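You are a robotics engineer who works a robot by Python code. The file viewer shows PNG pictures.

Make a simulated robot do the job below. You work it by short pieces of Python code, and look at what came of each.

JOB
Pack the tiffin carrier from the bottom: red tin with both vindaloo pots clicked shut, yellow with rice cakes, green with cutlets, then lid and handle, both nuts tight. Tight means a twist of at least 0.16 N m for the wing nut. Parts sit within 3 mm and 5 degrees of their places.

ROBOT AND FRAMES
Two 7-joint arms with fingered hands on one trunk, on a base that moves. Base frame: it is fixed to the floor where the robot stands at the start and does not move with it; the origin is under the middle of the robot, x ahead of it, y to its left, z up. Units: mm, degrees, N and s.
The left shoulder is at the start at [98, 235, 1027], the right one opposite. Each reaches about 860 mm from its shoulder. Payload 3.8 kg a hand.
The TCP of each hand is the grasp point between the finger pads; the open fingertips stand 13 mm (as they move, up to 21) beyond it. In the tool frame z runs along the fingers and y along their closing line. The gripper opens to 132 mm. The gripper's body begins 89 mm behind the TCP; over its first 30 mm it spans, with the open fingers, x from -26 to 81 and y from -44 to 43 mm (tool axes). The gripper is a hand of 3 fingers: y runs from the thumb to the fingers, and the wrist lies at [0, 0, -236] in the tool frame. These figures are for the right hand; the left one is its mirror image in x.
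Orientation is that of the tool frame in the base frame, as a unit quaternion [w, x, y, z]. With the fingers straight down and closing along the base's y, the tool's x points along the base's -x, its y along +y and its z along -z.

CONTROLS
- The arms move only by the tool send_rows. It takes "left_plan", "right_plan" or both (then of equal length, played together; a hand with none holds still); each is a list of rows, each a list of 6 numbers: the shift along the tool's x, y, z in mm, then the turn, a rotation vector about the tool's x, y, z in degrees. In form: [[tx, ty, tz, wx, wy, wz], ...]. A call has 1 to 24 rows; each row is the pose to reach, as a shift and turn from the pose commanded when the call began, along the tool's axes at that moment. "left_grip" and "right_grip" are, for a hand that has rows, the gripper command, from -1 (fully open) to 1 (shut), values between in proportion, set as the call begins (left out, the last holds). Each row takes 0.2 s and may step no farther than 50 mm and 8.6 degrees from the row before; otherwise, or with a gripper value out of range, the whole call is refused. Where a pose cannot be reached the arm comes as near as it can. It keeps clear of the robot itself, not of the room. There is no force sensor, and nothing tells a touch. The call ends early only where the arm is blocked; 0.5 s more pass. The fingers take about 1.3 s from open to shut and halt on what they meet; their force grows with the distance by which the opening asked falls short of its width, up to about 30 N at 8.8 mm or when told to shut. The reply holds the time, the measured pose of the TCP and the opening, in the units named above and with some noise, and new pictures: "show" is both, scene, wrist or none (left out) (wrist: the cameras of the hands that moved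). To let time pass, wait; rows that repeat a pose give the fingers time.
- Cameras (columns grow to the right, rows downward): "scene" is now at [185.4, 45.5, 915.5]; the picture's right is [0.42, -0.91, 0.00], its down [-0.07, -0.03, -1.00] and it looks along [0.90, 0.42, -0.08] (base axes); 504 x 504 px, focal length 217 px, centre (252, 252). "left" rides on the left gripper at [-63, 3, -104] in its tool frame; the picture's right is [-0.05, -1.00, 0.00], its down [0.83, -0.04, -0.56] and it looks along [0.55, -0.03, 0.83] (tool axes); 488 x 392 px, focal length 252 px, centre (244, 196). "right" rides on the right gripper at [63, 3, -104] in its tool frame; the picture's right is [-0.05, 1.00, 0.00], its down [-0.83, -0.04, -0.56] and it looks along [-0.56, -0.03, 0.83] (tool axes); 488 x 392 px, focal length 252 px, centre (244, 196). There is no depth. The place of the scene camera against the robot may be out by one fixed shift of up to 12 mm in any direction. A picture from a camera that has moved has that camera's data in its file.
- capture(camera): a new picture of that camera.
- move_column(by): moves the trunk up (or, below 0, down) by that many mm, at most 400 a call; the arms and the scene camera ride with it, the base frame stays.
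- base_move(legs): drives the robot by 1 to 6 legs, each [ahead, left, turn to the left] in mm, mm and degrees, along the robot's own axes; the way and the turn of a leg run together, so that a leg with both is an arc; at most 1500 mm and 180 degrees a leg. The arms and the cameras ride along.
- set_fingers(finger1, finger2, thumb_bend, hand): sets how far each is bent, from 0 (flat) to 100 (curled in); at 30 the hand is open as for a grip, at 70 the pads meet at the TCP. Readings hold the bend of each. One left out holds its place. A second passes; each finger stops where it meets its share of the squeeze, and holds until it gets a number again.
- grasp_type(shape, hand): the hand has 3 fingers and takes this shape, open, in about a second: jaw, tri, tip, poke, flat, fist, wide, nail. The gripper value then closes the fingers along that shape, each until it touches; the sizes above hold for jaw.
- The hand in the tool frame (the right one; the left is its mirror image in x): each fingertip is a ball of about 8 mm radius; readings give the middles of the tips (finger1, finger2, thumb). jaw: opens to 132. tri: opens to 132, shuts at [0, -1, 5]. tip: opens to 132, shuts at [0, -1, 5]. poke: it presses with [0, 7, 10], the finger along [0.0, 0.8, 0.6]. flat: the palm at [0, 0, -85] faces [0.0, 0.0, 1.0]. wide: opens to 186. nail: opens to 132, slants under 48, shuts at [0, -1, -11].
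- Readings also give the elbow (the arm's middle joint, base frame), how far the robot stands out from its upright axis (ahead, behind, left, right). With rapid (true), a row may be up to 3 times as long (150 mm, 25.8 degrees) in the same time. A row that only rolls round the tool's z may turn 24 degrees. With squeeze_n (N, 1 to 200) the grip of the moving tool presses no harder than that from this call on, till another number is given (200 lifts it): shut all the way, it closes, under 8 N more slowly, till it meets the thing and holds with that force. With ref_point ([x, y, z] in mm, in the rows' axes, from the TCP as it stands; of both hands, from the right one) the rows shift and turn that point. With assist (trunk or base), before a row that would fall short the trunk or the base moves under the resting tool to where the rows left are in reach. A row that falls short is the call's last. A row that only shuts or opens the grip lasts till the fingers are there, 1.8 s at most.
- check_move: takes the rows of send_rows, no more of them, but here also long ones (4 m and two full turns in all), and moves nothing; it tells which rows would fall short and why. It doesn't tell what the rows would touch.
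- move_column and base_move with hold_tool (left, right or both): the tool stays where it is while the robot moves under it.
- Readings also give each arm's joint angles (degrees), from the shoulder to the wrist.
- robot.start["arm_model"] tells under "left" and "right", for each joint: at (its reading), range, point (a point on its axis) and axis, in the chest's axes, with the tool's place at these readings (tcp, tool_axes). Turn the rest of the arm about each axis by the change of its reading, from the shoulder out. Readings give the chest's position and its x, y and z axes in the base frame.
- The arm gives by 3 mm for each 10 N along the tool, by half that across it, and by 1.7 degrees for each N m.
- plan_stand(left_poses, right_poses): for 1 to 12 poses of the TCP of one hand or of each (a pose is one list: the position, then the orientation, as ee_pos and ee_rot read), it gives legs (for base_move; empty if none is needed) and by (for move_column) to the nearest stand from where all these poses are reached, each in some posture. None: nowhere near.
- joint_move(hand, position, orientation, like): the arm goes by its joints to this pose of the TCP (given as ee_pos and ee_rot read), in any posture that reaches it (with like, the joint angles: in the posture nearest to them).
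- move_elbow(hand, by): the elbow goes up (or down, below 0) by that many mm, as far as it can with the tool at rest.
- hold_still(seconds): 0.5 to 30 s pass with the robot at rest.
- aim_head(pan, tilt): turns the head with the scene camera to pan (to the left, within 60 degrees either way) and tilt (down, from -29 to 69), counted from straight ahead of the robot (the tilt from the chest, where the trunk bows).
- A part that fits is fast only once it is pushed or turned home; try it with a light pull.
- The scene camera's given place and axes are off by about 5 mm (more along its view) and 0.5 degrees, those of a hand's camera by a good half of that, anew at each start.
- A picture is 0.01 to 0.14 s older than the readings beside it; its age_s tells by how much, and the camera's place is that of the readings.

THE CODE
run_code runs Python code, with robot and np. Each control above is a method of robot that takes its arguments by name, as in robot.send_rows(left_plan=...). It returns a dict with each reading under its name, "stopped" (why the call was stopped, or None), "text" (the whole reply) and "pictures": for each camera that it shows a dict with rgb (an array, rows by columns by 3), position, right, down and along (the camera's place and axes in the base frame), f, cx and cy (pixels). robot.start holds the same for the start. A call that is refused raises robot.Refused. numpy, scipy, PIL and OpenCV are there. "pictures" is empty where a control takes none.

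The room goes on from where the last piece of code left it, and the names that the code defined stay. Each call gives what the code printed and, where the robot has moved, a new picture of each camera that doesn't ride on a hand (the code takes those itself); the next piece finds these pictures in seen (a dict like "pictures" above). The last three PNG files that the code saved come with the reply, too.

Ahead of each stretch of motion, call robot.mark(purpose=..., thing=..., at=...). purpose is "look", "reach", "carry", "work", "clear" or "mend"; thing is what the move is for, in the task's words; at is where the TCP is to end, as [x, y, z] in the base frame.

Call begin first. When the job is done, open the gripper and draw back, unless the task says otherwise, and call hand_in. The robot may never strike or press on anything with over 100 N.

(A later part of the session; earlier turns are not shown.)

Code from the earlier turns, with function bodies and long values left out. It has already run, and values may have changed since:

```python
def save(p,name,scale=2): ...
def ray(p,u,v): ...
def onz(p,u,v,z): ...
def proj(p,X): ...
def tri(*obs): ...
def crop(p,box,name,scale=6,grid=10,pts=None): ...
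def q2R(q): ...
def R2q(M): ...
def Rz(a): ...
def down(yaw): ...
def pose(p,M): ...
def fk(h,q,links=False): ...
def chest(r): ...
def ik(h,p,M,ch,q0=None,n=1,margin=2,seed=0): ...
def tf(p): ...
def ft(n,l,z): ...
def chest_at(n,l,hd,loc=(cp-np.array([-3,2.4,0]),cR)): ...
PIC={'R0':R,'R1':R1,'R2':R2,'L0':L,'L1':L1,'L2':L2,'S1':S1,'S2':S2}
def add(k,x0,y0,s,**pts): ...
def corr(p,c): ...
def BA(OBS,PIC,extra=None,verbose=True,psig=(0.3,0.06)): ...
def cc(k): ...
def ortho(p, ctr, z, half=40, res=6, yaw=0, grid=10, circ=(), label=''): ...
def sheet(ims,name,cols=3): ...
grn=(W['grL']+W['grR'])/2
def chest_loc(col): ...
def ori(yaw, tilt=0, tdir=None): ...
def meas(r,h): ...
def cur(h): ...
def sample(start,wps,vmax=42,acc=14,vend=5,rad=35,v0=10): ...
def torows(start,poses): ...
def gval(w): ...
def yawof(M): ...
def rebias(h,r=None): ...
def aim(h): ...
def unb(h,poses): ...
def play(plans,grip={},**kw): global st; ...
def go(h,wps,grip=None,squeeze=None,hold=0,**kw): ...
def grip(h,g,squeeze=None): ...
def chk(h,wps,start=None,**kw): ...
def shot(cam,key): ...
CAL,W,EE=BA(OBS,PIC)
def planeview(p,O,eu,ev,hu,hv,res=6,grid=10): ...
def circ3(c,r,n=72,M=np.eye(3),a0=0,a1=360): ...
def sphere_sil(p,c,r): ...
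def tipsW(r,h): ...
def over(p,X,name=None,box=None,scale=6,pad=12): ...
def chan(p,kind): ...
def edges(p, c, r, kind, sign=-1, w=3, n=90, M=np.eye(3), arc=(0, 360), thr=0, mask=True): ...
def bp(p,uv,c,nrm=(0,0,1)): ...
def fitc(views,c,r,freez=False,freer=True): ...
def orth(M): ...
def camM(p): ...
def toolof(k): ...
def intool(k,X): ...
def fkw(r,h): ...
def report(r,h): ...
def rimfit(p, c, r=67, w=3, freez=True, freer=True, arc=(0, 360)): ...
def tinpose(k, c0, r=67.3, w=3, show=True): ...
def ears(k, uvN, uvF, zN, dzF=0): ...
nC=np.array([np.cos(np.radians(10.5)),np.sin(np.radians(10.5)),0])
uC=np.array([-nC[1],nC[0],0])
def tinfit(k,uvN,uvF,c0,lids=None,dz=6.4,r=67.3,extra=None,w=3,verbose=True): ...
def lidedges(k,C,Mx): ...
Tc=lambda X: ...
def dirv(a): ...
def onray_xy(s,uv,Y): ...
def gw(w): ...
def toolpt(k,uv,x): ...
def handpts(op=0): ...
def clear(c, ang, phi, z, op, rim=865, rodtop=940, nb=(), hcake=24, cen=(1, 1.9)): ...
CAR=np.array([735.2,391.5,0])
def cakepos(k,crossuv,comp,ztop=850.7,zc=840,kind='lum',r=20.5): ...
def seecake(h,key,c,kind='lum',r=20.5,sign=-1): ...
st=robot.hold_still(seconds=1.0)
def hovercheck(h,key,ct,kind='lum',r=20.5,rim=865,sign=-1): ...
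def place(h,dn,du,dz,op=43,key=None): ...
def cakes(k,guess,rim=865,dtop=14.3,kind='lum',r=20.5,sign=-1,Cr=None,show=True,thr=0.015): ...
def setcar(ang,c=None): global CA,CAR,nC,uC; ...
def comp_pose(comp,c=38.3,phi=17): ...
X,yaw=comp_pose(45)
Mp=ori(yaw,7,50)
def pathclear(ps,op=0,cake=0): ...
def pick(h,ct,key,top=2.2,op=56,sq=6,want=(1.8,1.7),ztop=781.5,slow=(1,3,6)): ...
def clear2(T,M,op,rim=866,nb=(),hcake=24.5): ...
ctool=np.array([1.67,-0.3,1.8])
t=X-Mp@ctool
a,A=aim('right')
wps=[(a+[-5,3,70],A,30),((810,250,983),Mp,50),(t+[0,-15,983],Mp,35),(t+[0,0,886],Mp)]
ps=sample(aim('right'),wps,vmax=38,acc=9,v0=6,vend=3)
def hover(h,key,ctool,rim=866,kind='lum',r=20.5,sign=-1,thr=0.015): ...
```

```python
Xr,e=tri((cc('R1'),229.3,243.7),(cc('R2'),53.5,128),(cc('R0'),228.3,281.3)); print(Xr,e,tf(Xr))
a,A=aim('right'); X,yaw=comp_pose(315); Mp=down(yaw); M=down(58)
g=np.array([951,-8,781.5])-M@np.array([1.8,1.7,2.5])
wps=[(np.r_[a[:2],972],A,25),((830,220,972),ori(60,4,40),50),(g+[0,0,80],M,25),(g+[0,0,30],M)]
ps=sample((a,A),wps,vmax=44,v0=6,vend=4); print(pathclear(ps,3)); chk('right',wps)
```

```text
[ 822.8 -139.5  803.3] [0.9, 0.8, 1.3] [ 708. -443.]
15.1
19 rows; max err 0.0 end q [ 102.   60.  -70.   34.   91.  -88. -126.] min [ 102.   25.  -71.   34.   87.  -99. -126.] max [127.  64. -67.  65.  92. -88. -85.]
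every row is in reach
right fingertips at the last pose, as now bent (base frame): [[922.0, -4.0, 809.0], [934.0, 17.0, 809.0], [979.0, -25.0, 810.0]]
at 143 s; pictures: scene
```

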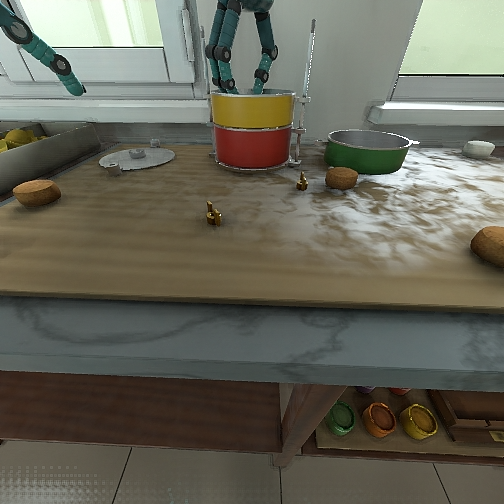

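```python
robot.mark(purpose='reach',thing='rice cake',at=[float(x) for x in g])
play({'right':ps})
c,ct=seecake('right',65,[951,-8,781.5])
pick('right',ct,66,top=2.6,slow=(3,7))
c,ct=seecake('right',67,np.r_[c[:2],781.5])
```

```text
right t 146.6 p [953.   -8.7 814.3] yaw 57.9 dev [-0.4 -1.3  0.3] fkdev [-1.  -1.6  0.9] [-0.3  0.2 -0.1] w 43.2 bend [57.0, 57.0, 57.0] tips [[11.9, 29.1, 4.8], [-12.4, 30.4, 5.0], [0.1, -31.0, 3.6]] q [102, 60, -70, 34, 91, -88, -126] chest [203.2, 141.5, 1066.6]
circle [951.97  -7.19 781.5 ] r 20.50 n [87] mad 0.43
circle [951.91  -7.18 781.5 ] r 20.50 n [85] mad 0.36
tool [ 0.38 -0.16 33.8 ] [952.1  -6.6 815.3]
right t 148.3 p [956.1  -8.  783. ] yaw 58.0 dev [ 0.4 -0.8  0.2] fkdev [ 0.2 -1.7 -0.1] [-0.3  0.1 -0. ] w 55.0 bend [53.0, 53.0, 53.0] tips [[12.2, 35.3, 5.3], [-12.3, 36.2, 5.3], [-0.2, -37.5, 4.2]] q [100, 56, -70, 28, 90, -85, -129] chest [203.2, 141.5, 1066.6]
z 783.0 err -1.1
right t 149.8 p [956.2  -8.  783.2] yaw 57.9 dev [ 0.5 -0.8  0.4] fkdev [ 0.5 -2.7  0.2] [-0.2  0.1 -0.1] w 38.4 bend [59.0, 59.0, 58.0] tips [[12.1, 26.7, 4.9], [-12.2, 26.9, 4.4], [-0.1, -27.6, 4.0]] q [100, 56, -70, 28, 90, -85, -129] chest [203.2, 141.5, 1066.6]
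circle [954.63  -7.62 781.5 ] r 20.50 n [61] mad 0.40
circle [954.55  -7.57 781.5 ] r 20.50 n [66] mad 0.35
tool [1.21 0.43 2.05] [955.6  -6.8 783.5]
at 150 s; pictures: scene, a.png
```

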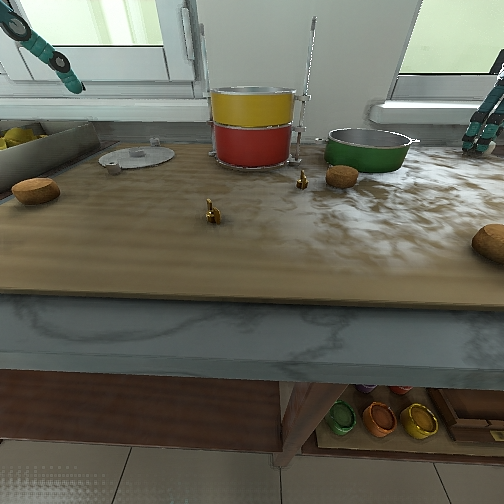

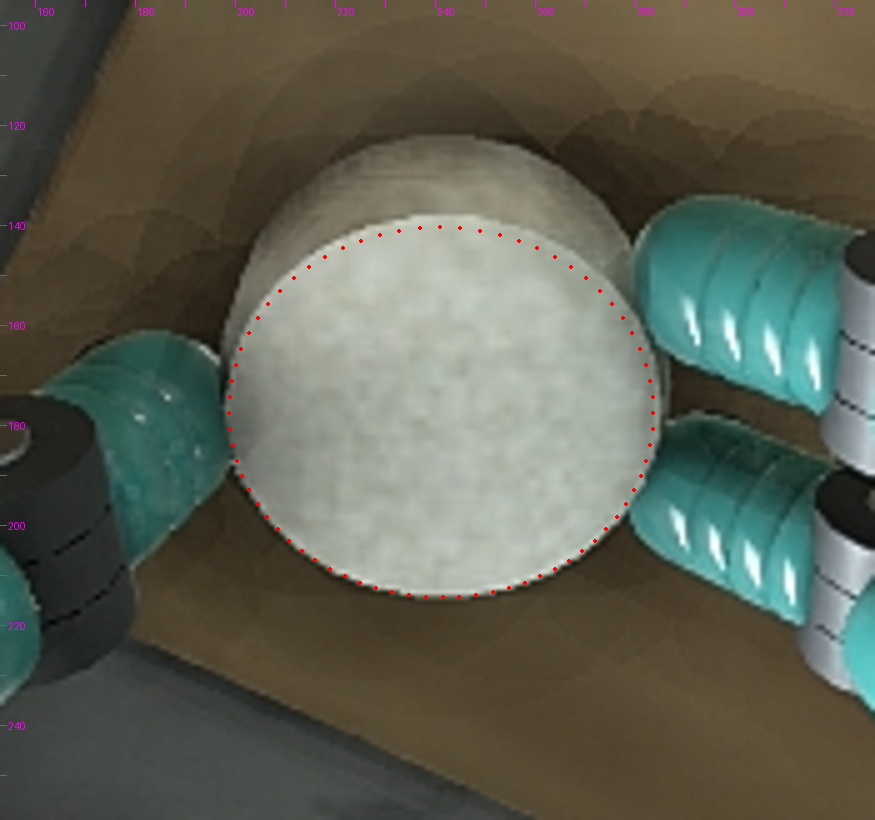

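```python
print(aim('right'), X, yaw, ctool if 'ctool' in globals() else None)
print([k for k in st.keys()])
```

```text
(array([955.7287992 ,  -7.15487057, 782.79715303]), array([[-0.52991926, -0.8480481 ,  0.        ],
       [-0.8480481 ,  0.52991926,  0.        ],
       [ 0.        ,  0.        , -1.        ]])) [764.68242531 360.43247911   0.        ] 123.1 [ 1.67 -0.3   1.8 ]
['stopped', 'text', 'clock', 'left_ee_pos', 'left_ee_rot', 'left_width', 'left_shape', 'left_bend', 'left_fingertips', 'left_joint angles', 'left_elbow', 'right_ee_pos', 'right_ee_rot', 'right_width', 'right_shape', 'right_bend', 'right_fingertips', 'right_joint angles', 'right_elbow', "right joints allow a turn about the tool's z of", 'trunk travel left (down, up)', 'robot x, y, heading', 'stands out', 'chest position', 'chest axes', 'head pan, tilt', 'pictures']
at 150 s; pictures: none, as the robot has not moved
```

```python
ctool=np.array([1.5,0.5,2.0]); THING='rice cake'
X,yaw=comp_pose(315); Mp=down(yaw)
t=X-Mp@ctool; t[2]=886
a,A=aim('right')
wps=[(a+[0,0,45],A,25),(np.array([t[0]+75,t[1]-75,975]),down(yaw-12),45),(np.array([t[0]+3,t[1]+1,968]),Mp,25),(t,Mp)]
ps=sample((a,A),wps,v0=7,acc=12)
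print(len(ps),pathclear([(a,A)]+ps,41,2))
for p_,M_ in ps: print(p_.round(0),round(yawof(M_)))
chk('right',wps)
```

```text
19 12.5
[956.  -7. 789.] 58
[956.  -7. 807.] 58
[952.   2. 830.] 60
[940.  34. 848.] 65
[926.  67. 865.] 71
[913. 101. 882.] 77
[900. 134. 898.] 83
[887. 168. 915.] 90
[873. 201. 932.] 96
[860. 234. 949.] 102
[846. 267. 964.] 108
[826. 299. 972.] 113
[800. 328. 971.] 118
[775. 354. 966.] 122
[767. 363. 946.] 123
[766. 362. 921.] 123
[765. 362. 902.] 123
[764. 362. 891.] 123
[764. 362. 886.] 123
18 rows; max err 0.0 end q [ 119.   29.  -71.   48.   89.  -95. -144.] min [ 101.   28.  -71.   30.   89. -103. -149.] max [ 126.   60.  -69.   49.   91.  -86. -126.]
every row is in reach
right fingertips at the last pose, as now bent (base frame): [[749.0, 336.0, 881.0], [736.0, 357.0, 881.0], [788.0, 376.0, 881.0]]
at 150 s; pictures: scene
```

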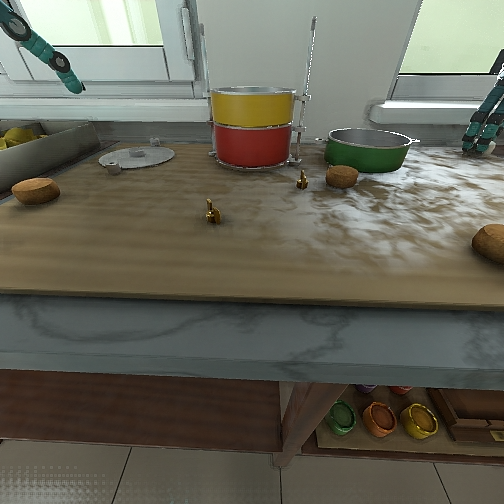

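```python
robot.mark(purpose='carry',thing='rice cake',at=[float(t[0]),float(t[1]),868.])
play({'right':ps})
print(hover('right',68,ctool)); save(PIC['R68'],'b.png',2)
```

```text
right t 153.9 p [765.1 363.3 889. ] yaw 122.8 dev [0.8 1.3 3. ] fkdev [-0.1 -0.   2.2] [-0.1  0.2 -0.3] w 38.1 bend [59.0, 59.0, 58.0] tips [[12.1, 26.7, 4.9], [-12.2, 26.9, 4.4], [-0.1, -27.6, 4.0]] q [120, 30, -73, 47, 92, -95, -144] chest [202.8, 142.3, 1062.9]
circle [765.1  362.63 887.29] r 20.50 n [69] mad 0.49
circle [737.57 382.51 866.1 ] r 67.30 n [75] mad 0.39
cake tool [0.98 0.52 2.  ] vs tin n 25.7 u -22.2 tcp above rim 23.2
(np.float64(25.652278321838057), np.float64(-22.249599607874362), np.float64(23.19248613567322))
at 154 s; pictures: scene, a.png, b.png
```

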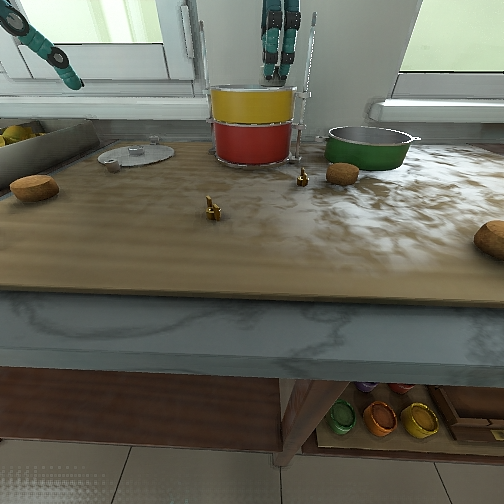

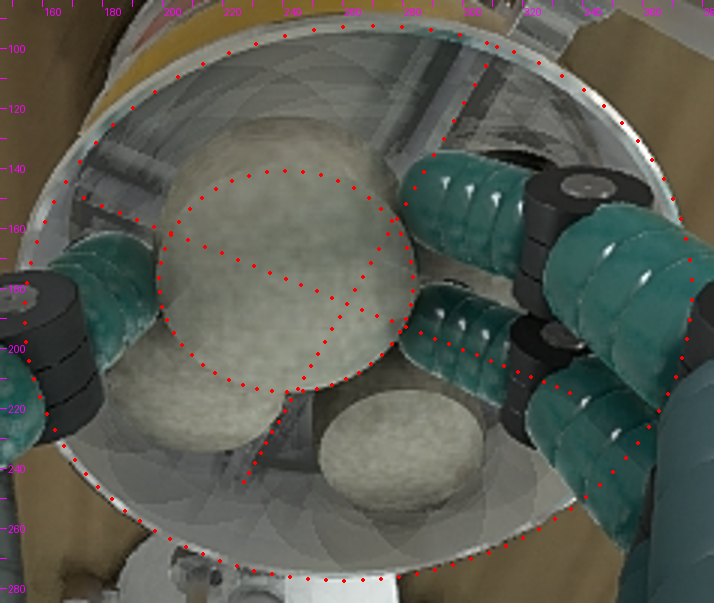

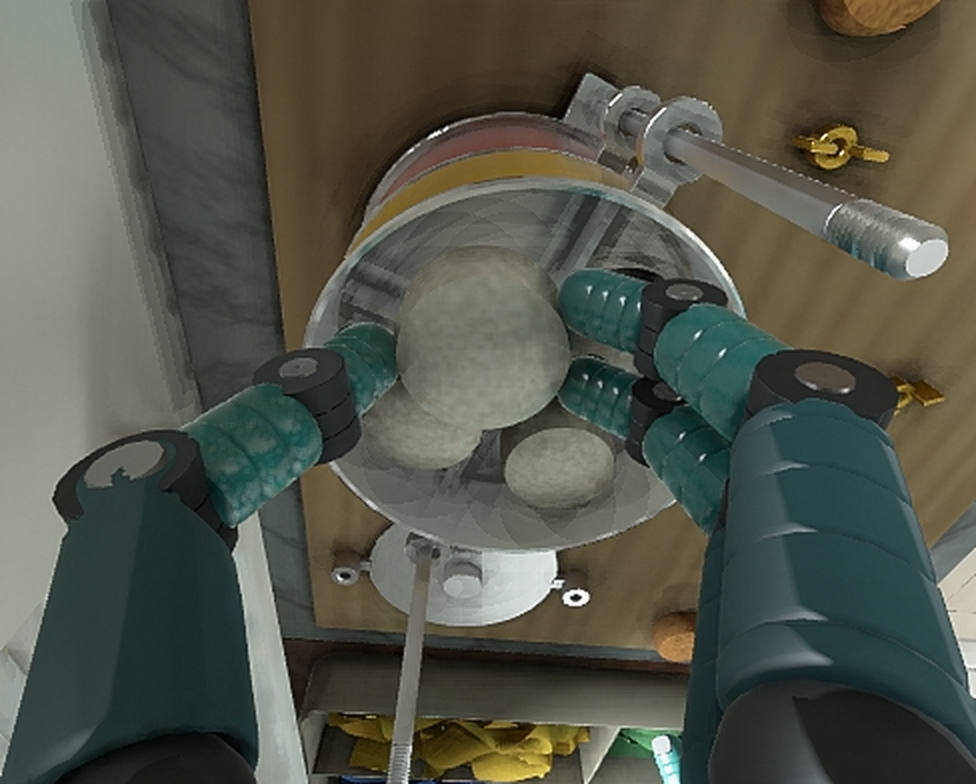

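```python
p=place('right',1.4,-4.8,20.5,op=44,key=69)
out,Xs,Cr=cakes('R69',[(27,-27),(-27,-26.6),(-29.6,27),(25.2,28.6)]); save(p,'b.png',2)
```

```text
right t 155.0 p [768.8 356.9 867.1] yaw 122.9 dev [ 2.7 -0.4  1.6] fkdev [ 0.2 -0.9 -0.6] [-0.1  0.2 -0.2] w 38.1 bend [59.0, 59.0, 58.0] tips [[12.1, 26.7, 4.9], [-12.2, 26.9, 4.4], [-0.1, -27.6, 4.0]] q [118, 30, -73, 49, 91, -93, -143] chest [202.7, 142.2, 1062.9]
right t 155.9 p [768.7 356.9 867.1] yaw 122.9 dev [ 2.6 -0.4  1.6] fkdev [-0.1 -0.8 -0.1] [-0.1  0.2 -0.2] w 43.0 bend [57.0, 57.0, 57.0] tips [[11.9, 30.1, 5.5], [-11.6, 29.9, 4.7], [-0.3, -29.7, 4.1]] q [118, 30, -73, 49, 91, -93, -143] chest [202.7, 142.3, 1062.9]
circle [737.45 383.82 865.51] r 67.30 n [68] mad 0.60
circle [766.9  356.69 851.21] r 20.50 n [84] mad 0.25
circle [766.85 356.78 851.21] r 20.50 n [87] mad 0.24
circle [713.76 354.12 851.21] r 20.50 n [31] mad 0.11
circle [713.93 354.03 851.21] r 20.50 n [29] mad 0.08
circle [707.09 407.59 851.21] r 20.50 n [87] mad 0.20
circle [707.08 407.61 851.21] r 20.50 n [89] mad 0.19
circle [760.62 414.41 851.21] r 20.50 n [90] mad 0.20
circle [760.64 414.37 851.21] r 20.50 n [86] mad 0.20
[(np.float64(26.9), np.float64(-29.6)), (np.float64(-26.1), np.float64(-27.6)), (np.float64(-28.1), np.float64(26.4)), (np.float64(25.8), np.float64(28.4))] [array([ 0.7,  0.6, 15.3]), array([-25.8,  46.5,  15.6]), array([-74.5,  23.1,  15.5]), array([-51. , -25.5,  15.2])]
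at 156 s; pictures: scene, a.png, b.png
```

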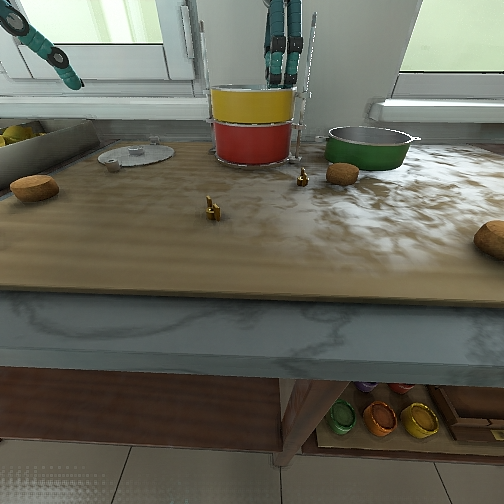

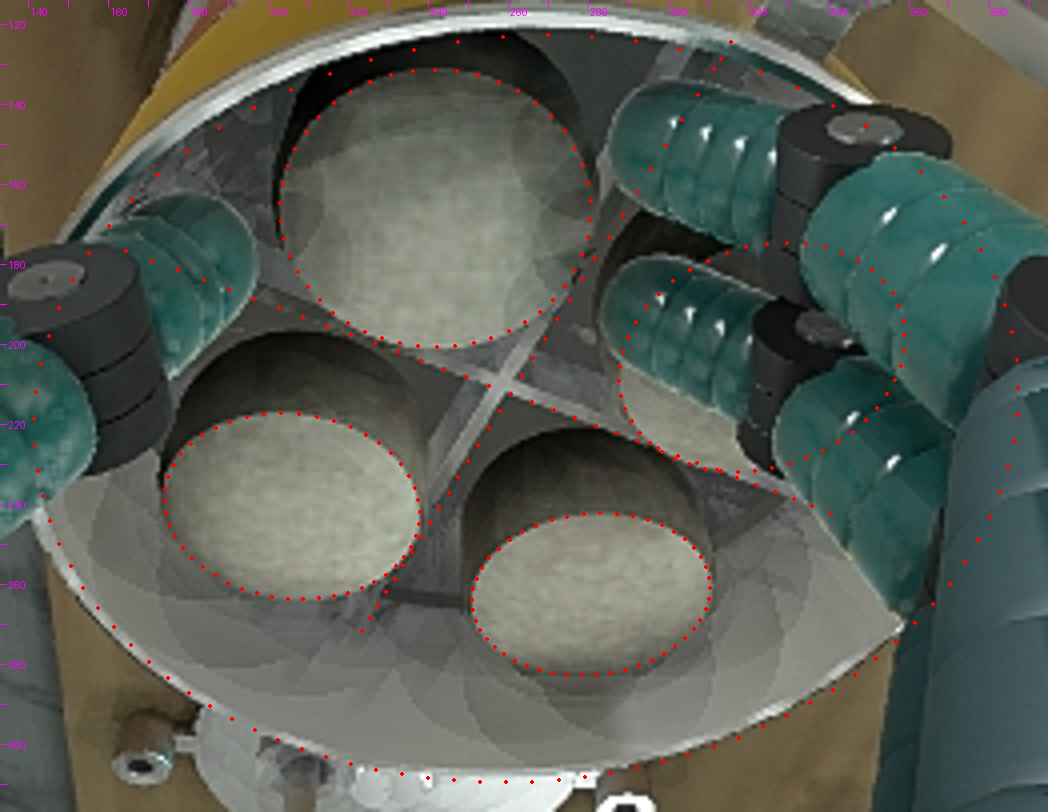

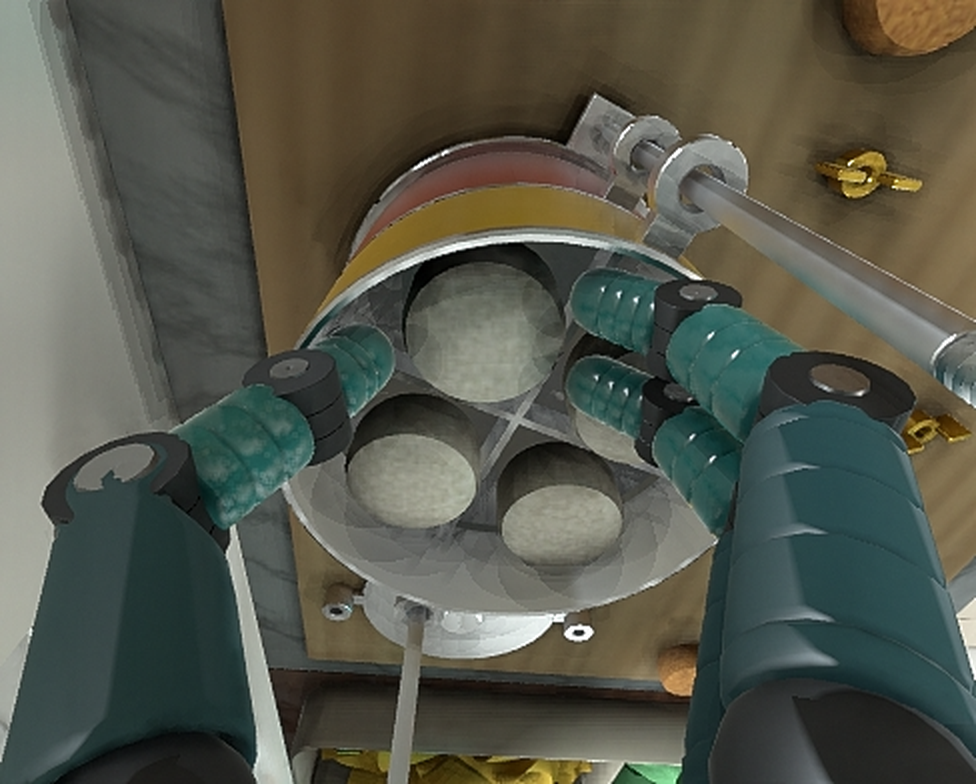

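```python
a,A=aim('right')
robot.mark(purpose='clear',thing='rice cake',at=[float(a[0]),float(a[1]),955.])
go('right',[(np.array([a[0],a[1],955.]),A)],v0=8,vend=10)
p=shot('right',70); save(p,'b.png',2)
out,Xs,Cr=cakes('R70',[(27,-29),(-26,-27.6),(-28.1,26.4),(25.8,28.4)])
```

```text
right t 157.7 p [768.4 356.1 954.2] yaw 122.9 dev [ 2.3 -1.2 -0.8] fkdev [ 1.  -1.2 -0.4] [-0.1  0.2 -0.2] w 43.4 bend [56.0, 57.0, 57.0] tips [[11.9, 30.1, 5.5], [-11.6, 29.9, 4.7], [0.4, -30.6, 4.3]] q [126, 30, -70, 43, 92, -102, -146] chest [202.8, 142.2, 1062.9]
circle [735.73 384.77 863.89] r 67.30 n [98] mad 0.92
circle [767.44 357.27 849.59] r 20.50 n [90] mad 0.49
circle [767.41 357.07 849.59] r 20.50 n [90] mad 0.51
circle [715.14 353.89 849.59] r 20.50 n [57] mad 0.22
circle [715.12 353.89 849.59] r 20.50 n [63] mad 0.21
circle [708.05 408.12 849.59] r 20.50 n [71] mad 0.20
circle [708.05 408.14 849.59] r 20.50 n [74] mad 0.21
circle [761.71 414.95 849.59] r 20.50 n [90] mad 0.38
circle [761.89 414.91 849.59] r 20.50 n [86] mad 0.32
[(np.float64(29.1), np.float64(-30.4)), (np.float64(-23.3), np.float64(-28.9)), (np.float64(-25.5), np.float64(25.7)), (np.float64(28.7), np.float64(27.7))] [array([-1.000e-01,  5.000e-01,  1.061e+02]), array([-25.9,  46.1, 106.4]), array([-75.2,  22.6, 106.3]), array([-51.7, -26.3, 105.9])]
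at 158 s; pictures: scene, b.png, a.png
```

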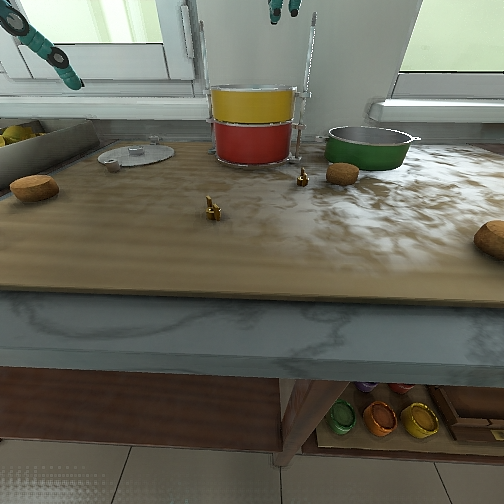

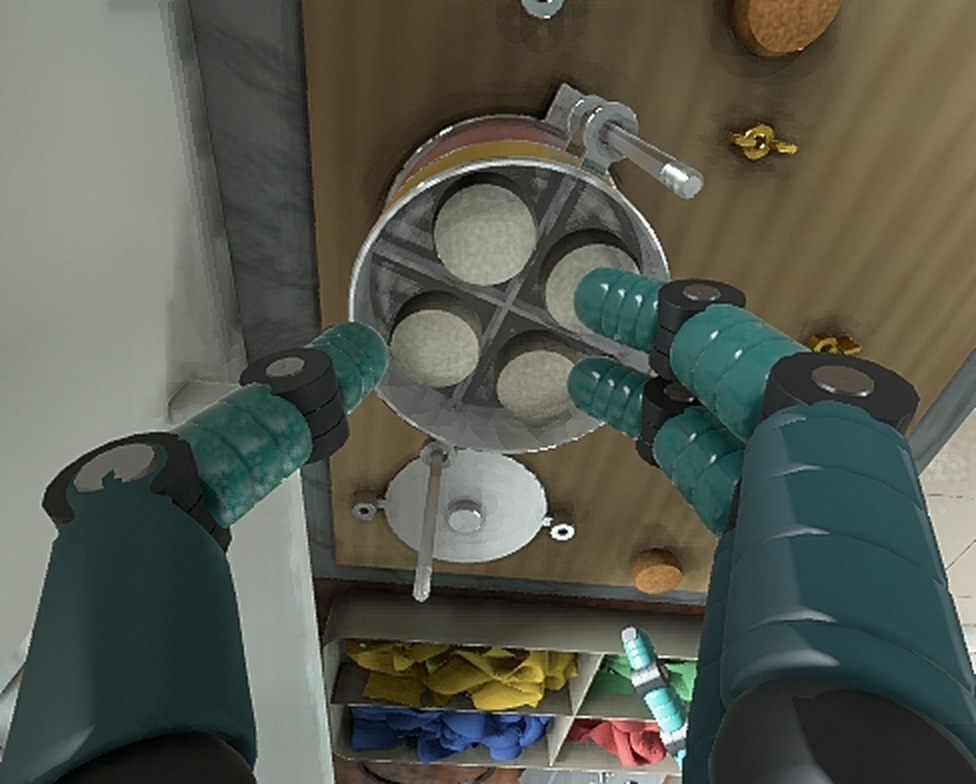

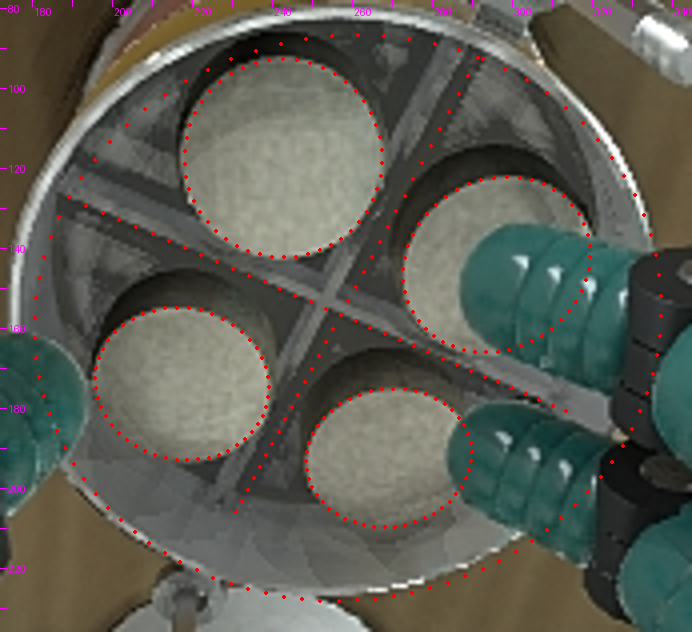

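```python
q=cc('R70'); c0=np.array([738.8,383.3,866.])
for w in (4,3,2): c0,_=fitc([(q,rimfit(q,c0,w=w))],c0,67.3,freer=False,freez=True)
out,Xs,Cr=cakes('R70',[(27,-29),(-26,-27.6),(-28.1,26.4),(25.8,28.4)],Cr=c0)
crop(q,(320,70,370,110),'b.png',16); crop(q,(190,265,240,315),'c.png',14)
```

```text
circle [740.49 382.31 865.91] r 67.30 n [141] mad 0.34
circle [740.48 382.34 865.77] r 67.30 n [139] mad 0.29
circle [740.46 382.33 865.77] r 67.30 n [139] mad 0.29
circle [768.28 356.6  851.47] r 20.50 n [89] mad 0.21
circle [768.17 356.62 851.47] r 20.50 n [89] mad 0.28
circle [715.66 353.46 851.47] r 20.50 n [61] mad 0.11
circle [715.64 353.49 851.47] r 20.50 n [63] mad 0.13
circle [708.73 407.32 851.47] r 20.50 n [74] mad 0.19
circle [708.71 407.32 851.47] r 20.50 n [73] mad 0.21
circle [762.18 414.05 851.47] r 20.50 n [84] mad 0.19
circle [762.19 414.05 851.47] r 20.50 n [87] mad 0.20
[(np.float64(25.3), np.float64(-28.1)), (np.float64(-27.3), np.float64(-26.5)), (np.float64(-29.4), np.float64(27.7)), (np.float64(24.5), np.float64(29.7))] [array([7.000e-01, 1.000e-01, 1.042e+02]), array([-25.2,  45.9, 104.6]), array([-74.2,  22.5, 104.4]), array([-50.8, -26.1, 104.1])]
at 158 s; pictures: a.png, b.png, c.png
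```

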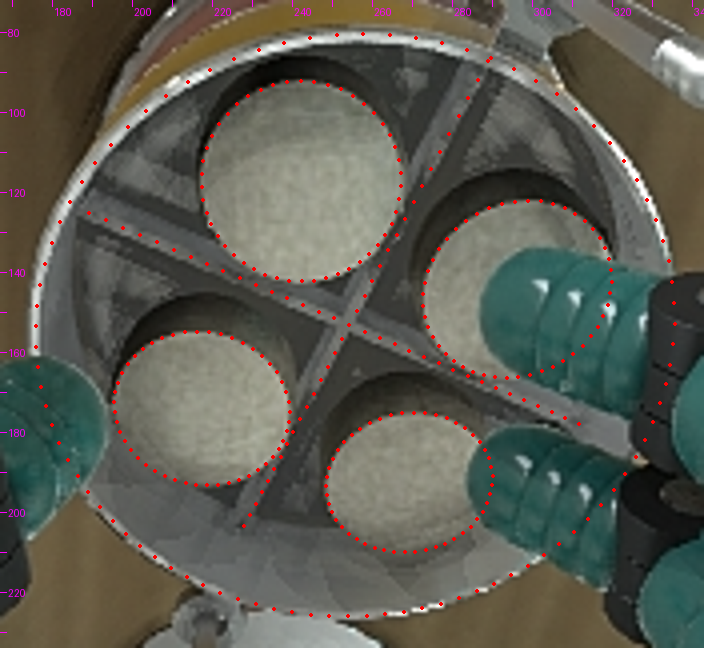

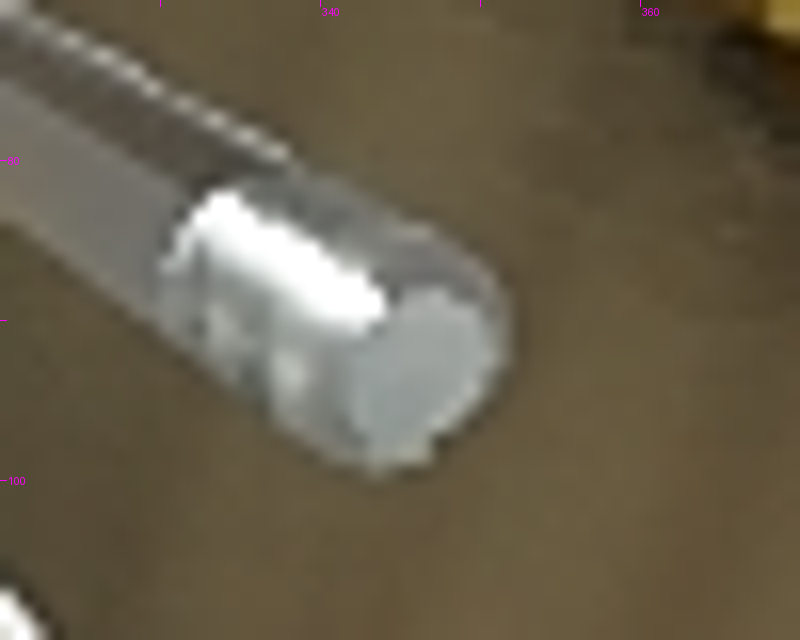

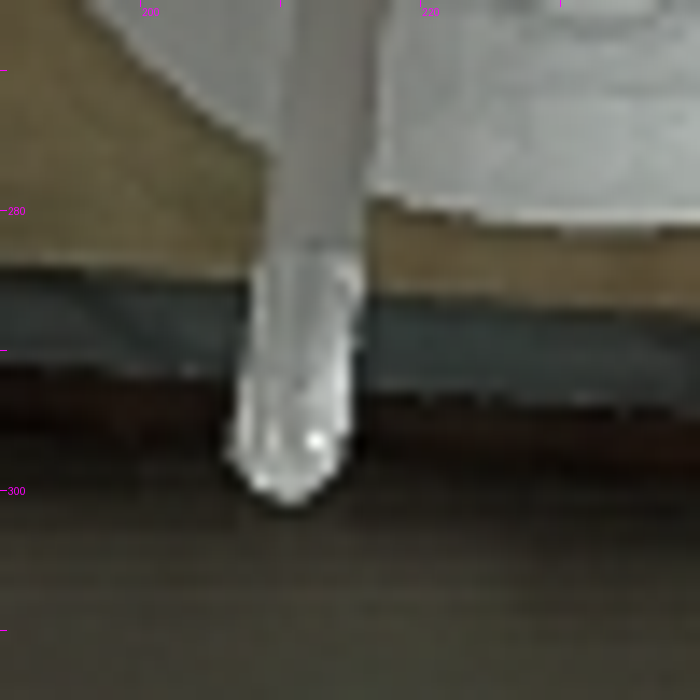

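```python
q=cc('R70')
r1=onz(q,346.5,93.5,940); r2=onz(q,212.0,283.0,926.3); r2t=onz(q,210.3,299,940)
print(r1,r2,r2t,np.linalg.norm((r1-r2)[:2]),np.degrees(np.arctan2(*(r2-r1)[[1,0]])),(r1+r2)/2)
s=shot('scene',70); print(s['position'],s['along'])
crop(s,(190,5,330,60),'a.png',7); crop(s,(305,115,430,180),'b.png',8)
print(grn, W.keys())
```

```text
[746.26844977 300.48602219 940.        ] [733.98408314 467.02214955 926.3       ] [733.27168376 468.38361728 940.        ] 166.98858458110527 94.21872394908961 [740.12626645 383.75408587 933.15      ]
[343.10189708 203.9011858  884.43262089] [ 0.6954715   0.32109774 -0.64281851]
[815.64589617 197.14156084 792.30454484] dict_keys(['cBR', 'cFR', 'cutA', 'cutB', 'cutC', 'cutD', 'grL', 'grR', 'hF', 'hN', 'knob1', 'knob2', 'lidF', 'lidN', 'nut1', 'nut2', 'potA', 'potB', 'rc1', 'rc2', 'rc3', 'rc4', 'redL', 'redR', 'rodLb', 'rodLt', 'rodRb', 'rodRt', 'yF', 'yN', 'yX'])
at 158 s; pictures: a.png, b.png
```

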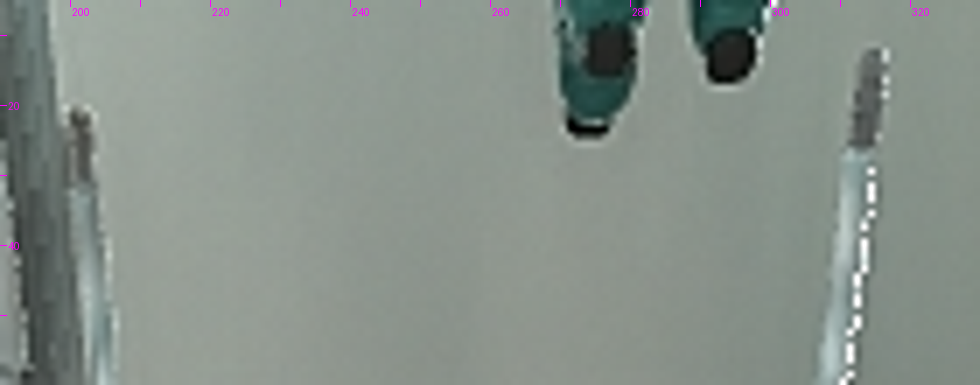

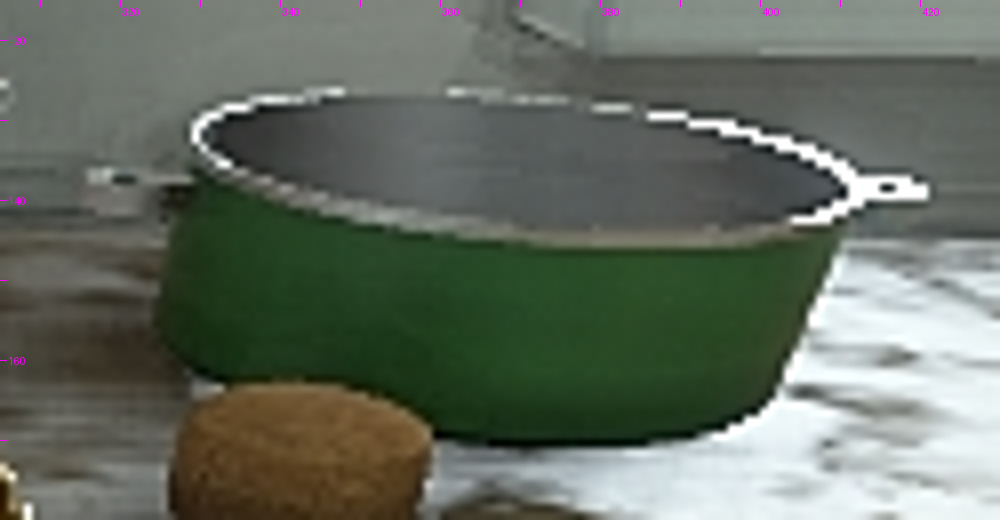

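```python
setcar(4.8,(737.0,384.0))
a,A=aim('right'); Mg=down(64.4); G=np.array([817.,197.,0])
wps=[(np.array([805.,275,972]),down(100),40),(G+[0,0,925],down(68),40),(G+[0,0,835],Mg)]
ps=sample((a,A),wps,v0=14)
for i in range(len(ps)-1): print(ps[i][0].round(0),round(yawof(ps[i][1])),pathclear(ps[i:i+2],min(60,12*(i+1))),pathclear(ps[i:i+2],3))
print(pathclear([(a,A),ps[0]],3),pathclear([(a,A),ps[0]],12))
chk('right',wps)
```

```text
[770. 348. 957.] 121 4.7 9.8
[779. 330. 961.] 116 6.1 10.1
[791. 304. 966.] 108 16.0 15.6
[802. 279. 968.] 101 27.4 28.1
[808. 258. 962.] 93 35.7 33.7
[810. 240. 951.] 85 37.1 40.3
[813. 221. 940.] 78 41.0 51.1
[816. 205. 925.] 71 44.9 62.9
[817. 198. 900.] 67 45.1 63.0
[817. 197. 873.] 66 43.5 63.0
[817. 197. 852.] 65 42.2 62.7
[817. 197. 840.] 65 41.4 62.4
12.7 8.1
13 rows; max err 0.0 end q [107.  56. -71.  73.  90. -90. -89.] min [ 107.   31.  -71.   44.   90. -103. -144.] max [125.  57. -69.  73.  94. -90. -89.]
every row is in reach
right fingertips at the last pose, as now bent (base frame): [[785.0, 198.0, 830.0], [795.0, 220.0, 830.0], [845.0, 182.0, 831.0]]
at 158 s; pictures: scene
```

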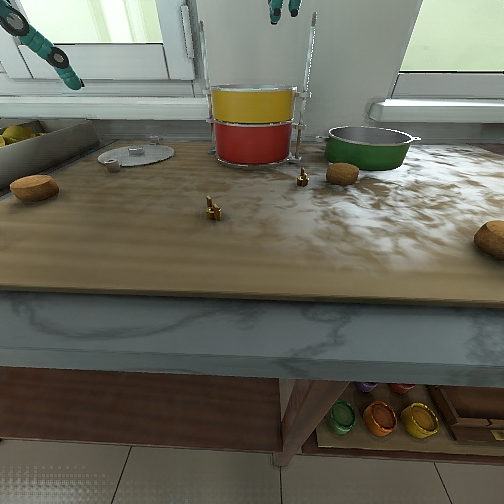

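```python
wps=[(np.array([778.,338,985]),down(116),20),(np.array([810.,250,975]),down(88),40),(G+[0,0,915],down(67),40),(G+[0,0,832],Mg)]
ps=sample((a,A),wps,v0=14)
print([pathclear(ps[i:i+2],min(60,12*(i+1))) for i in range(len(ps)-1)])
robot.mark(purpose='reach',thing='green tin',at=[817.,197.,789.5])
play({'right':ps},{'right':-0.7})
p=shot('right',71); save(p,'a.png',2)
c0=np.array([817,197,798.5])
for w in (7,4,2): c0,_=fitc([(p,rimfit(p,c0,w=w))],c0,67.3,freer=False,freez=True)
over(p,[circ3(c0,67.3,90)],'b.png',scale=3,pad=40); print(intool('R71',c0))
```

```text
[16.5, 26.1, 29.2, 33.3, 39.3, 37.4, 38.3, 42.6, 43.8, 43.0, 42.0, 41.3]
right t 160.6 p [817.9 197.1 828.3] yaw 64.1 dev [ 0.9  0.1 -3.7] fkdev [-0.1 -0.1 -3.4] [-0.4  0.6 -0.3] w 156.3 bend [18.0, 18.0, 12.0] tips [[12.4, 86.9, -3.4], [-12.4, 87.6, -3.0], [-0.4, -88.8, -4.3]] q [107, 56, -72, 72, 91, -90, -89] chest [202.9, 142.3, 1062.5]
circle [818.19 195.4  801.55] r 67.30 n [158] mad 0.26
circle [818.19 195.37 801.54] r 67.30 n [165] mad 0.27
circle [818.22 195.44 801.5 ] r 67.30 n [176] mad 0.24
[ 3.06807116 -0.71746829 29.25885568]
at 161 s; pictures: scene, a.png, b.png
```

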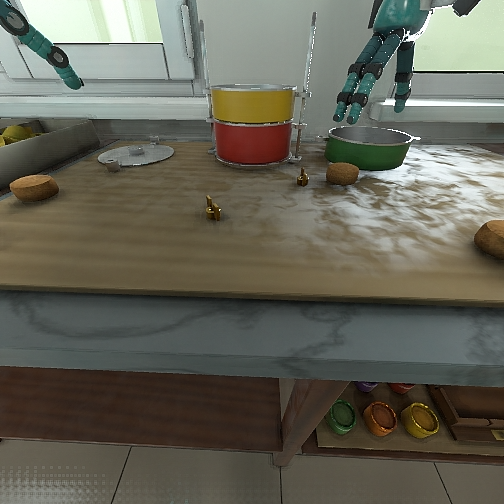

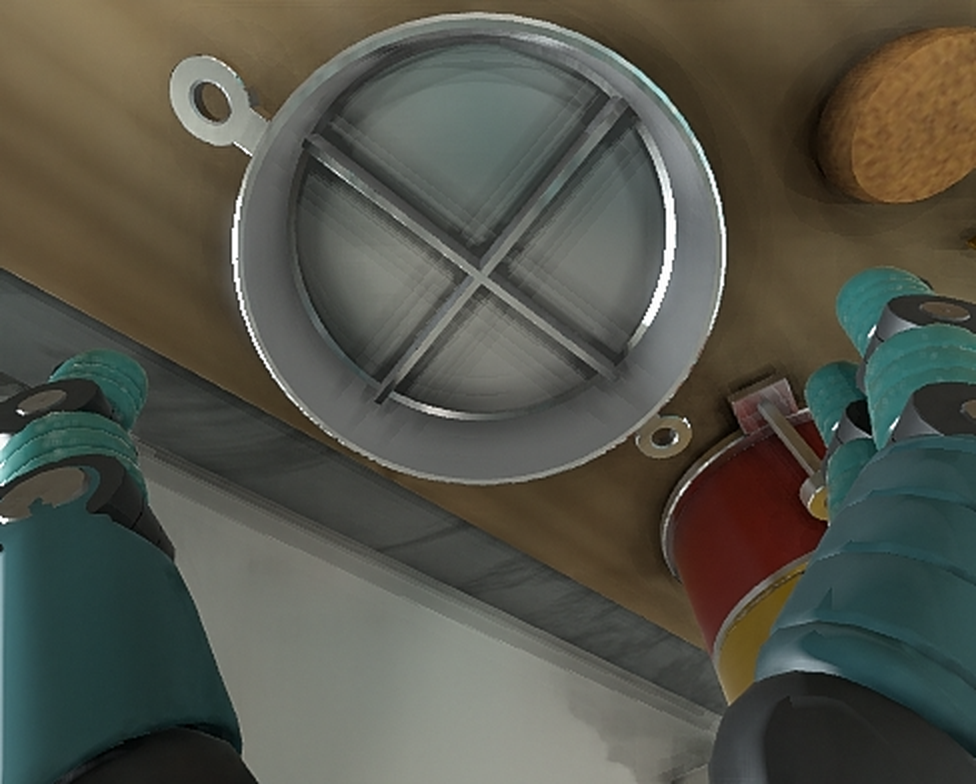

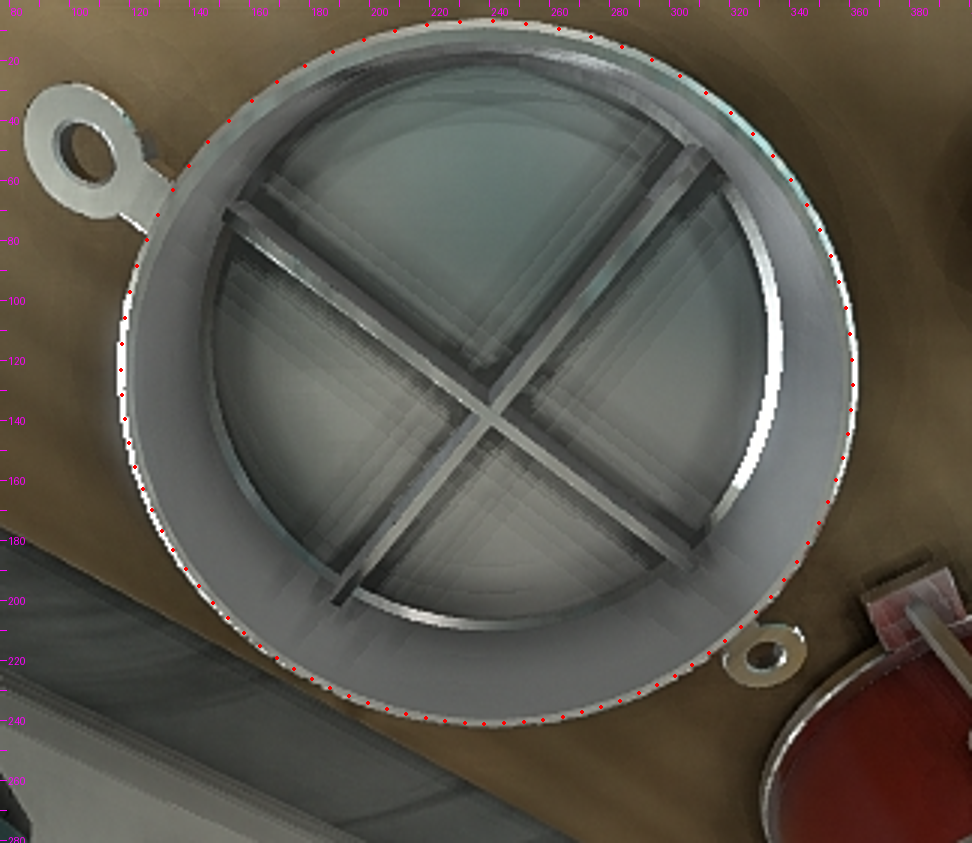

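```python
ears('R71',(104,50.5),(329,218.3),35)
a,A=aim('right'); t=a+A@np.array([2.6,-0.7,0]); t[2]=791.0
go('right',[(np.r_[t[:2],812],A),(t,A)],vmax=16,v0=8,vend=3,acc=8,rad=8)
p=shot('right',72); save(p,'a.png',2)
tp,tM=toolof('R72'); c0=tp+tM@np.array([0,0,-8.])
for w in (7,4,2): c0,_=fitc([(p,rimfit(p,c0,w=w))],c0,67.3,freer=False,freez=True)
print(intool('R72',c0))
```

```text
R71 N [ 57.27 -63.13  36.6 ] F [-52.18  59.    35.76] dir -67.61 rel yaw -131.87 [850.9 119.4 794.6] [788.4 271.1 794.6]
right t 161.9 p [816.7 193.  790.5] yaw 64.3 dev [ 0.2 -1.4 -0.5] fkdev [-0.2 -1.2 -1.1] [-0.6  0.3 -0.1] w 156.3 bend [18.0, 18.0, 12.0] tips [[12.4, 86.9, -3.4], [-12.4, 87.6, -3.0], [-0.4, -88.8, -4.3]] q [105, 56, -75, 73, 91, -85, -88] chest [204.3, 142.8, 1061.1]
circle [817.74 195.34 800.87] r 67.30 n [155] mad 0.19
circle [817.72 195.36 800.85] r 67.30 n [165] mad 0.18
circle [817.74 195.39 800.84] r 67.30 n [173] mad 0.16
[-0.63092164 -0.29941954 -9.90200961]
at 162 s; pictures: scene, a.png
```

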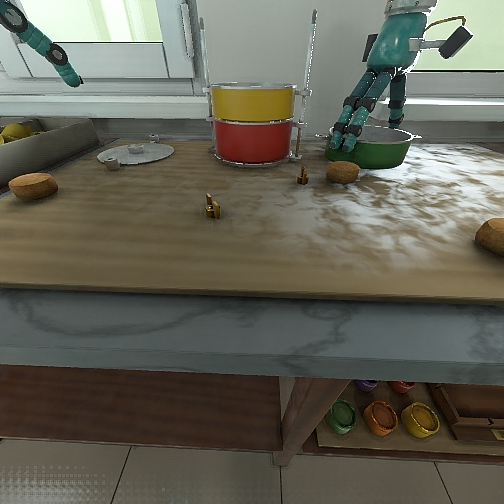

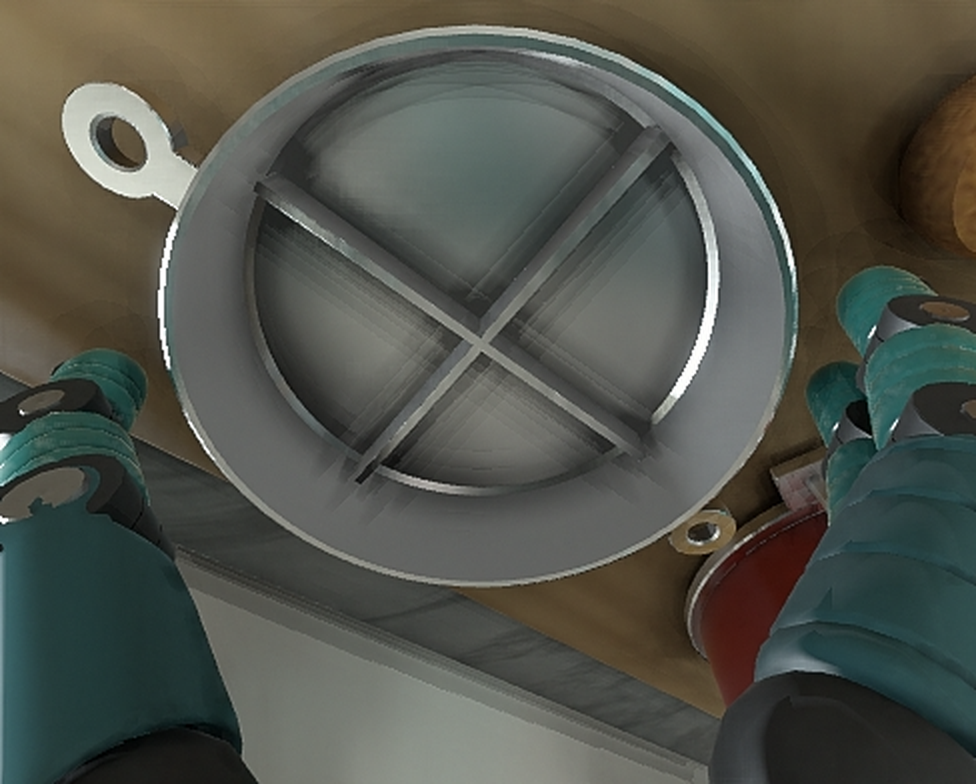

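```python
grip('right',1,squeeze=18)
p=shot('right',73); save(p,'a.png',2)
tp,tM=toolof('R73'); c0=tp+tM@np.array([0,0,-9.])
for w in (5,2): c0,_=fitc([(p,rimfit(p,c0,w=w))],c0,67.3,freer=False,freez=True)
print(intool('R73',c0)); crop(p,(25,35,100,110),'b.png',10); crop(p,(325,245,380,290),'c.png',14)
```

```text
right t 163.6 p [816.1 193.  790.8] yaw 64.3 dev [-0.4 -1.4 -0.2] fkdev [ 0.1 -1.2  0.1] [-0.4  0.3 -0.1] w 129.4 bend [30.0, 29.0, 31.0] tips [[12.4, 73.5, 4.9], [-11.8, 75.2, 3.9], [0.2, -75.2, 4.1]] q [105, 56, -75, 73, 91, -85, -88] chest [204.2, 142.8, 1061.1]
circle [817.1  195.69 800.77] r 67.30 n [129] mad 0.18
circle [817.17 195.69 800.75] r 67.30 n [143] mad 0.15
[-0.42877851 -0.36496131 -9.09005976]
at 164 s; pictures: scene, a.png, b.png, c.png
```

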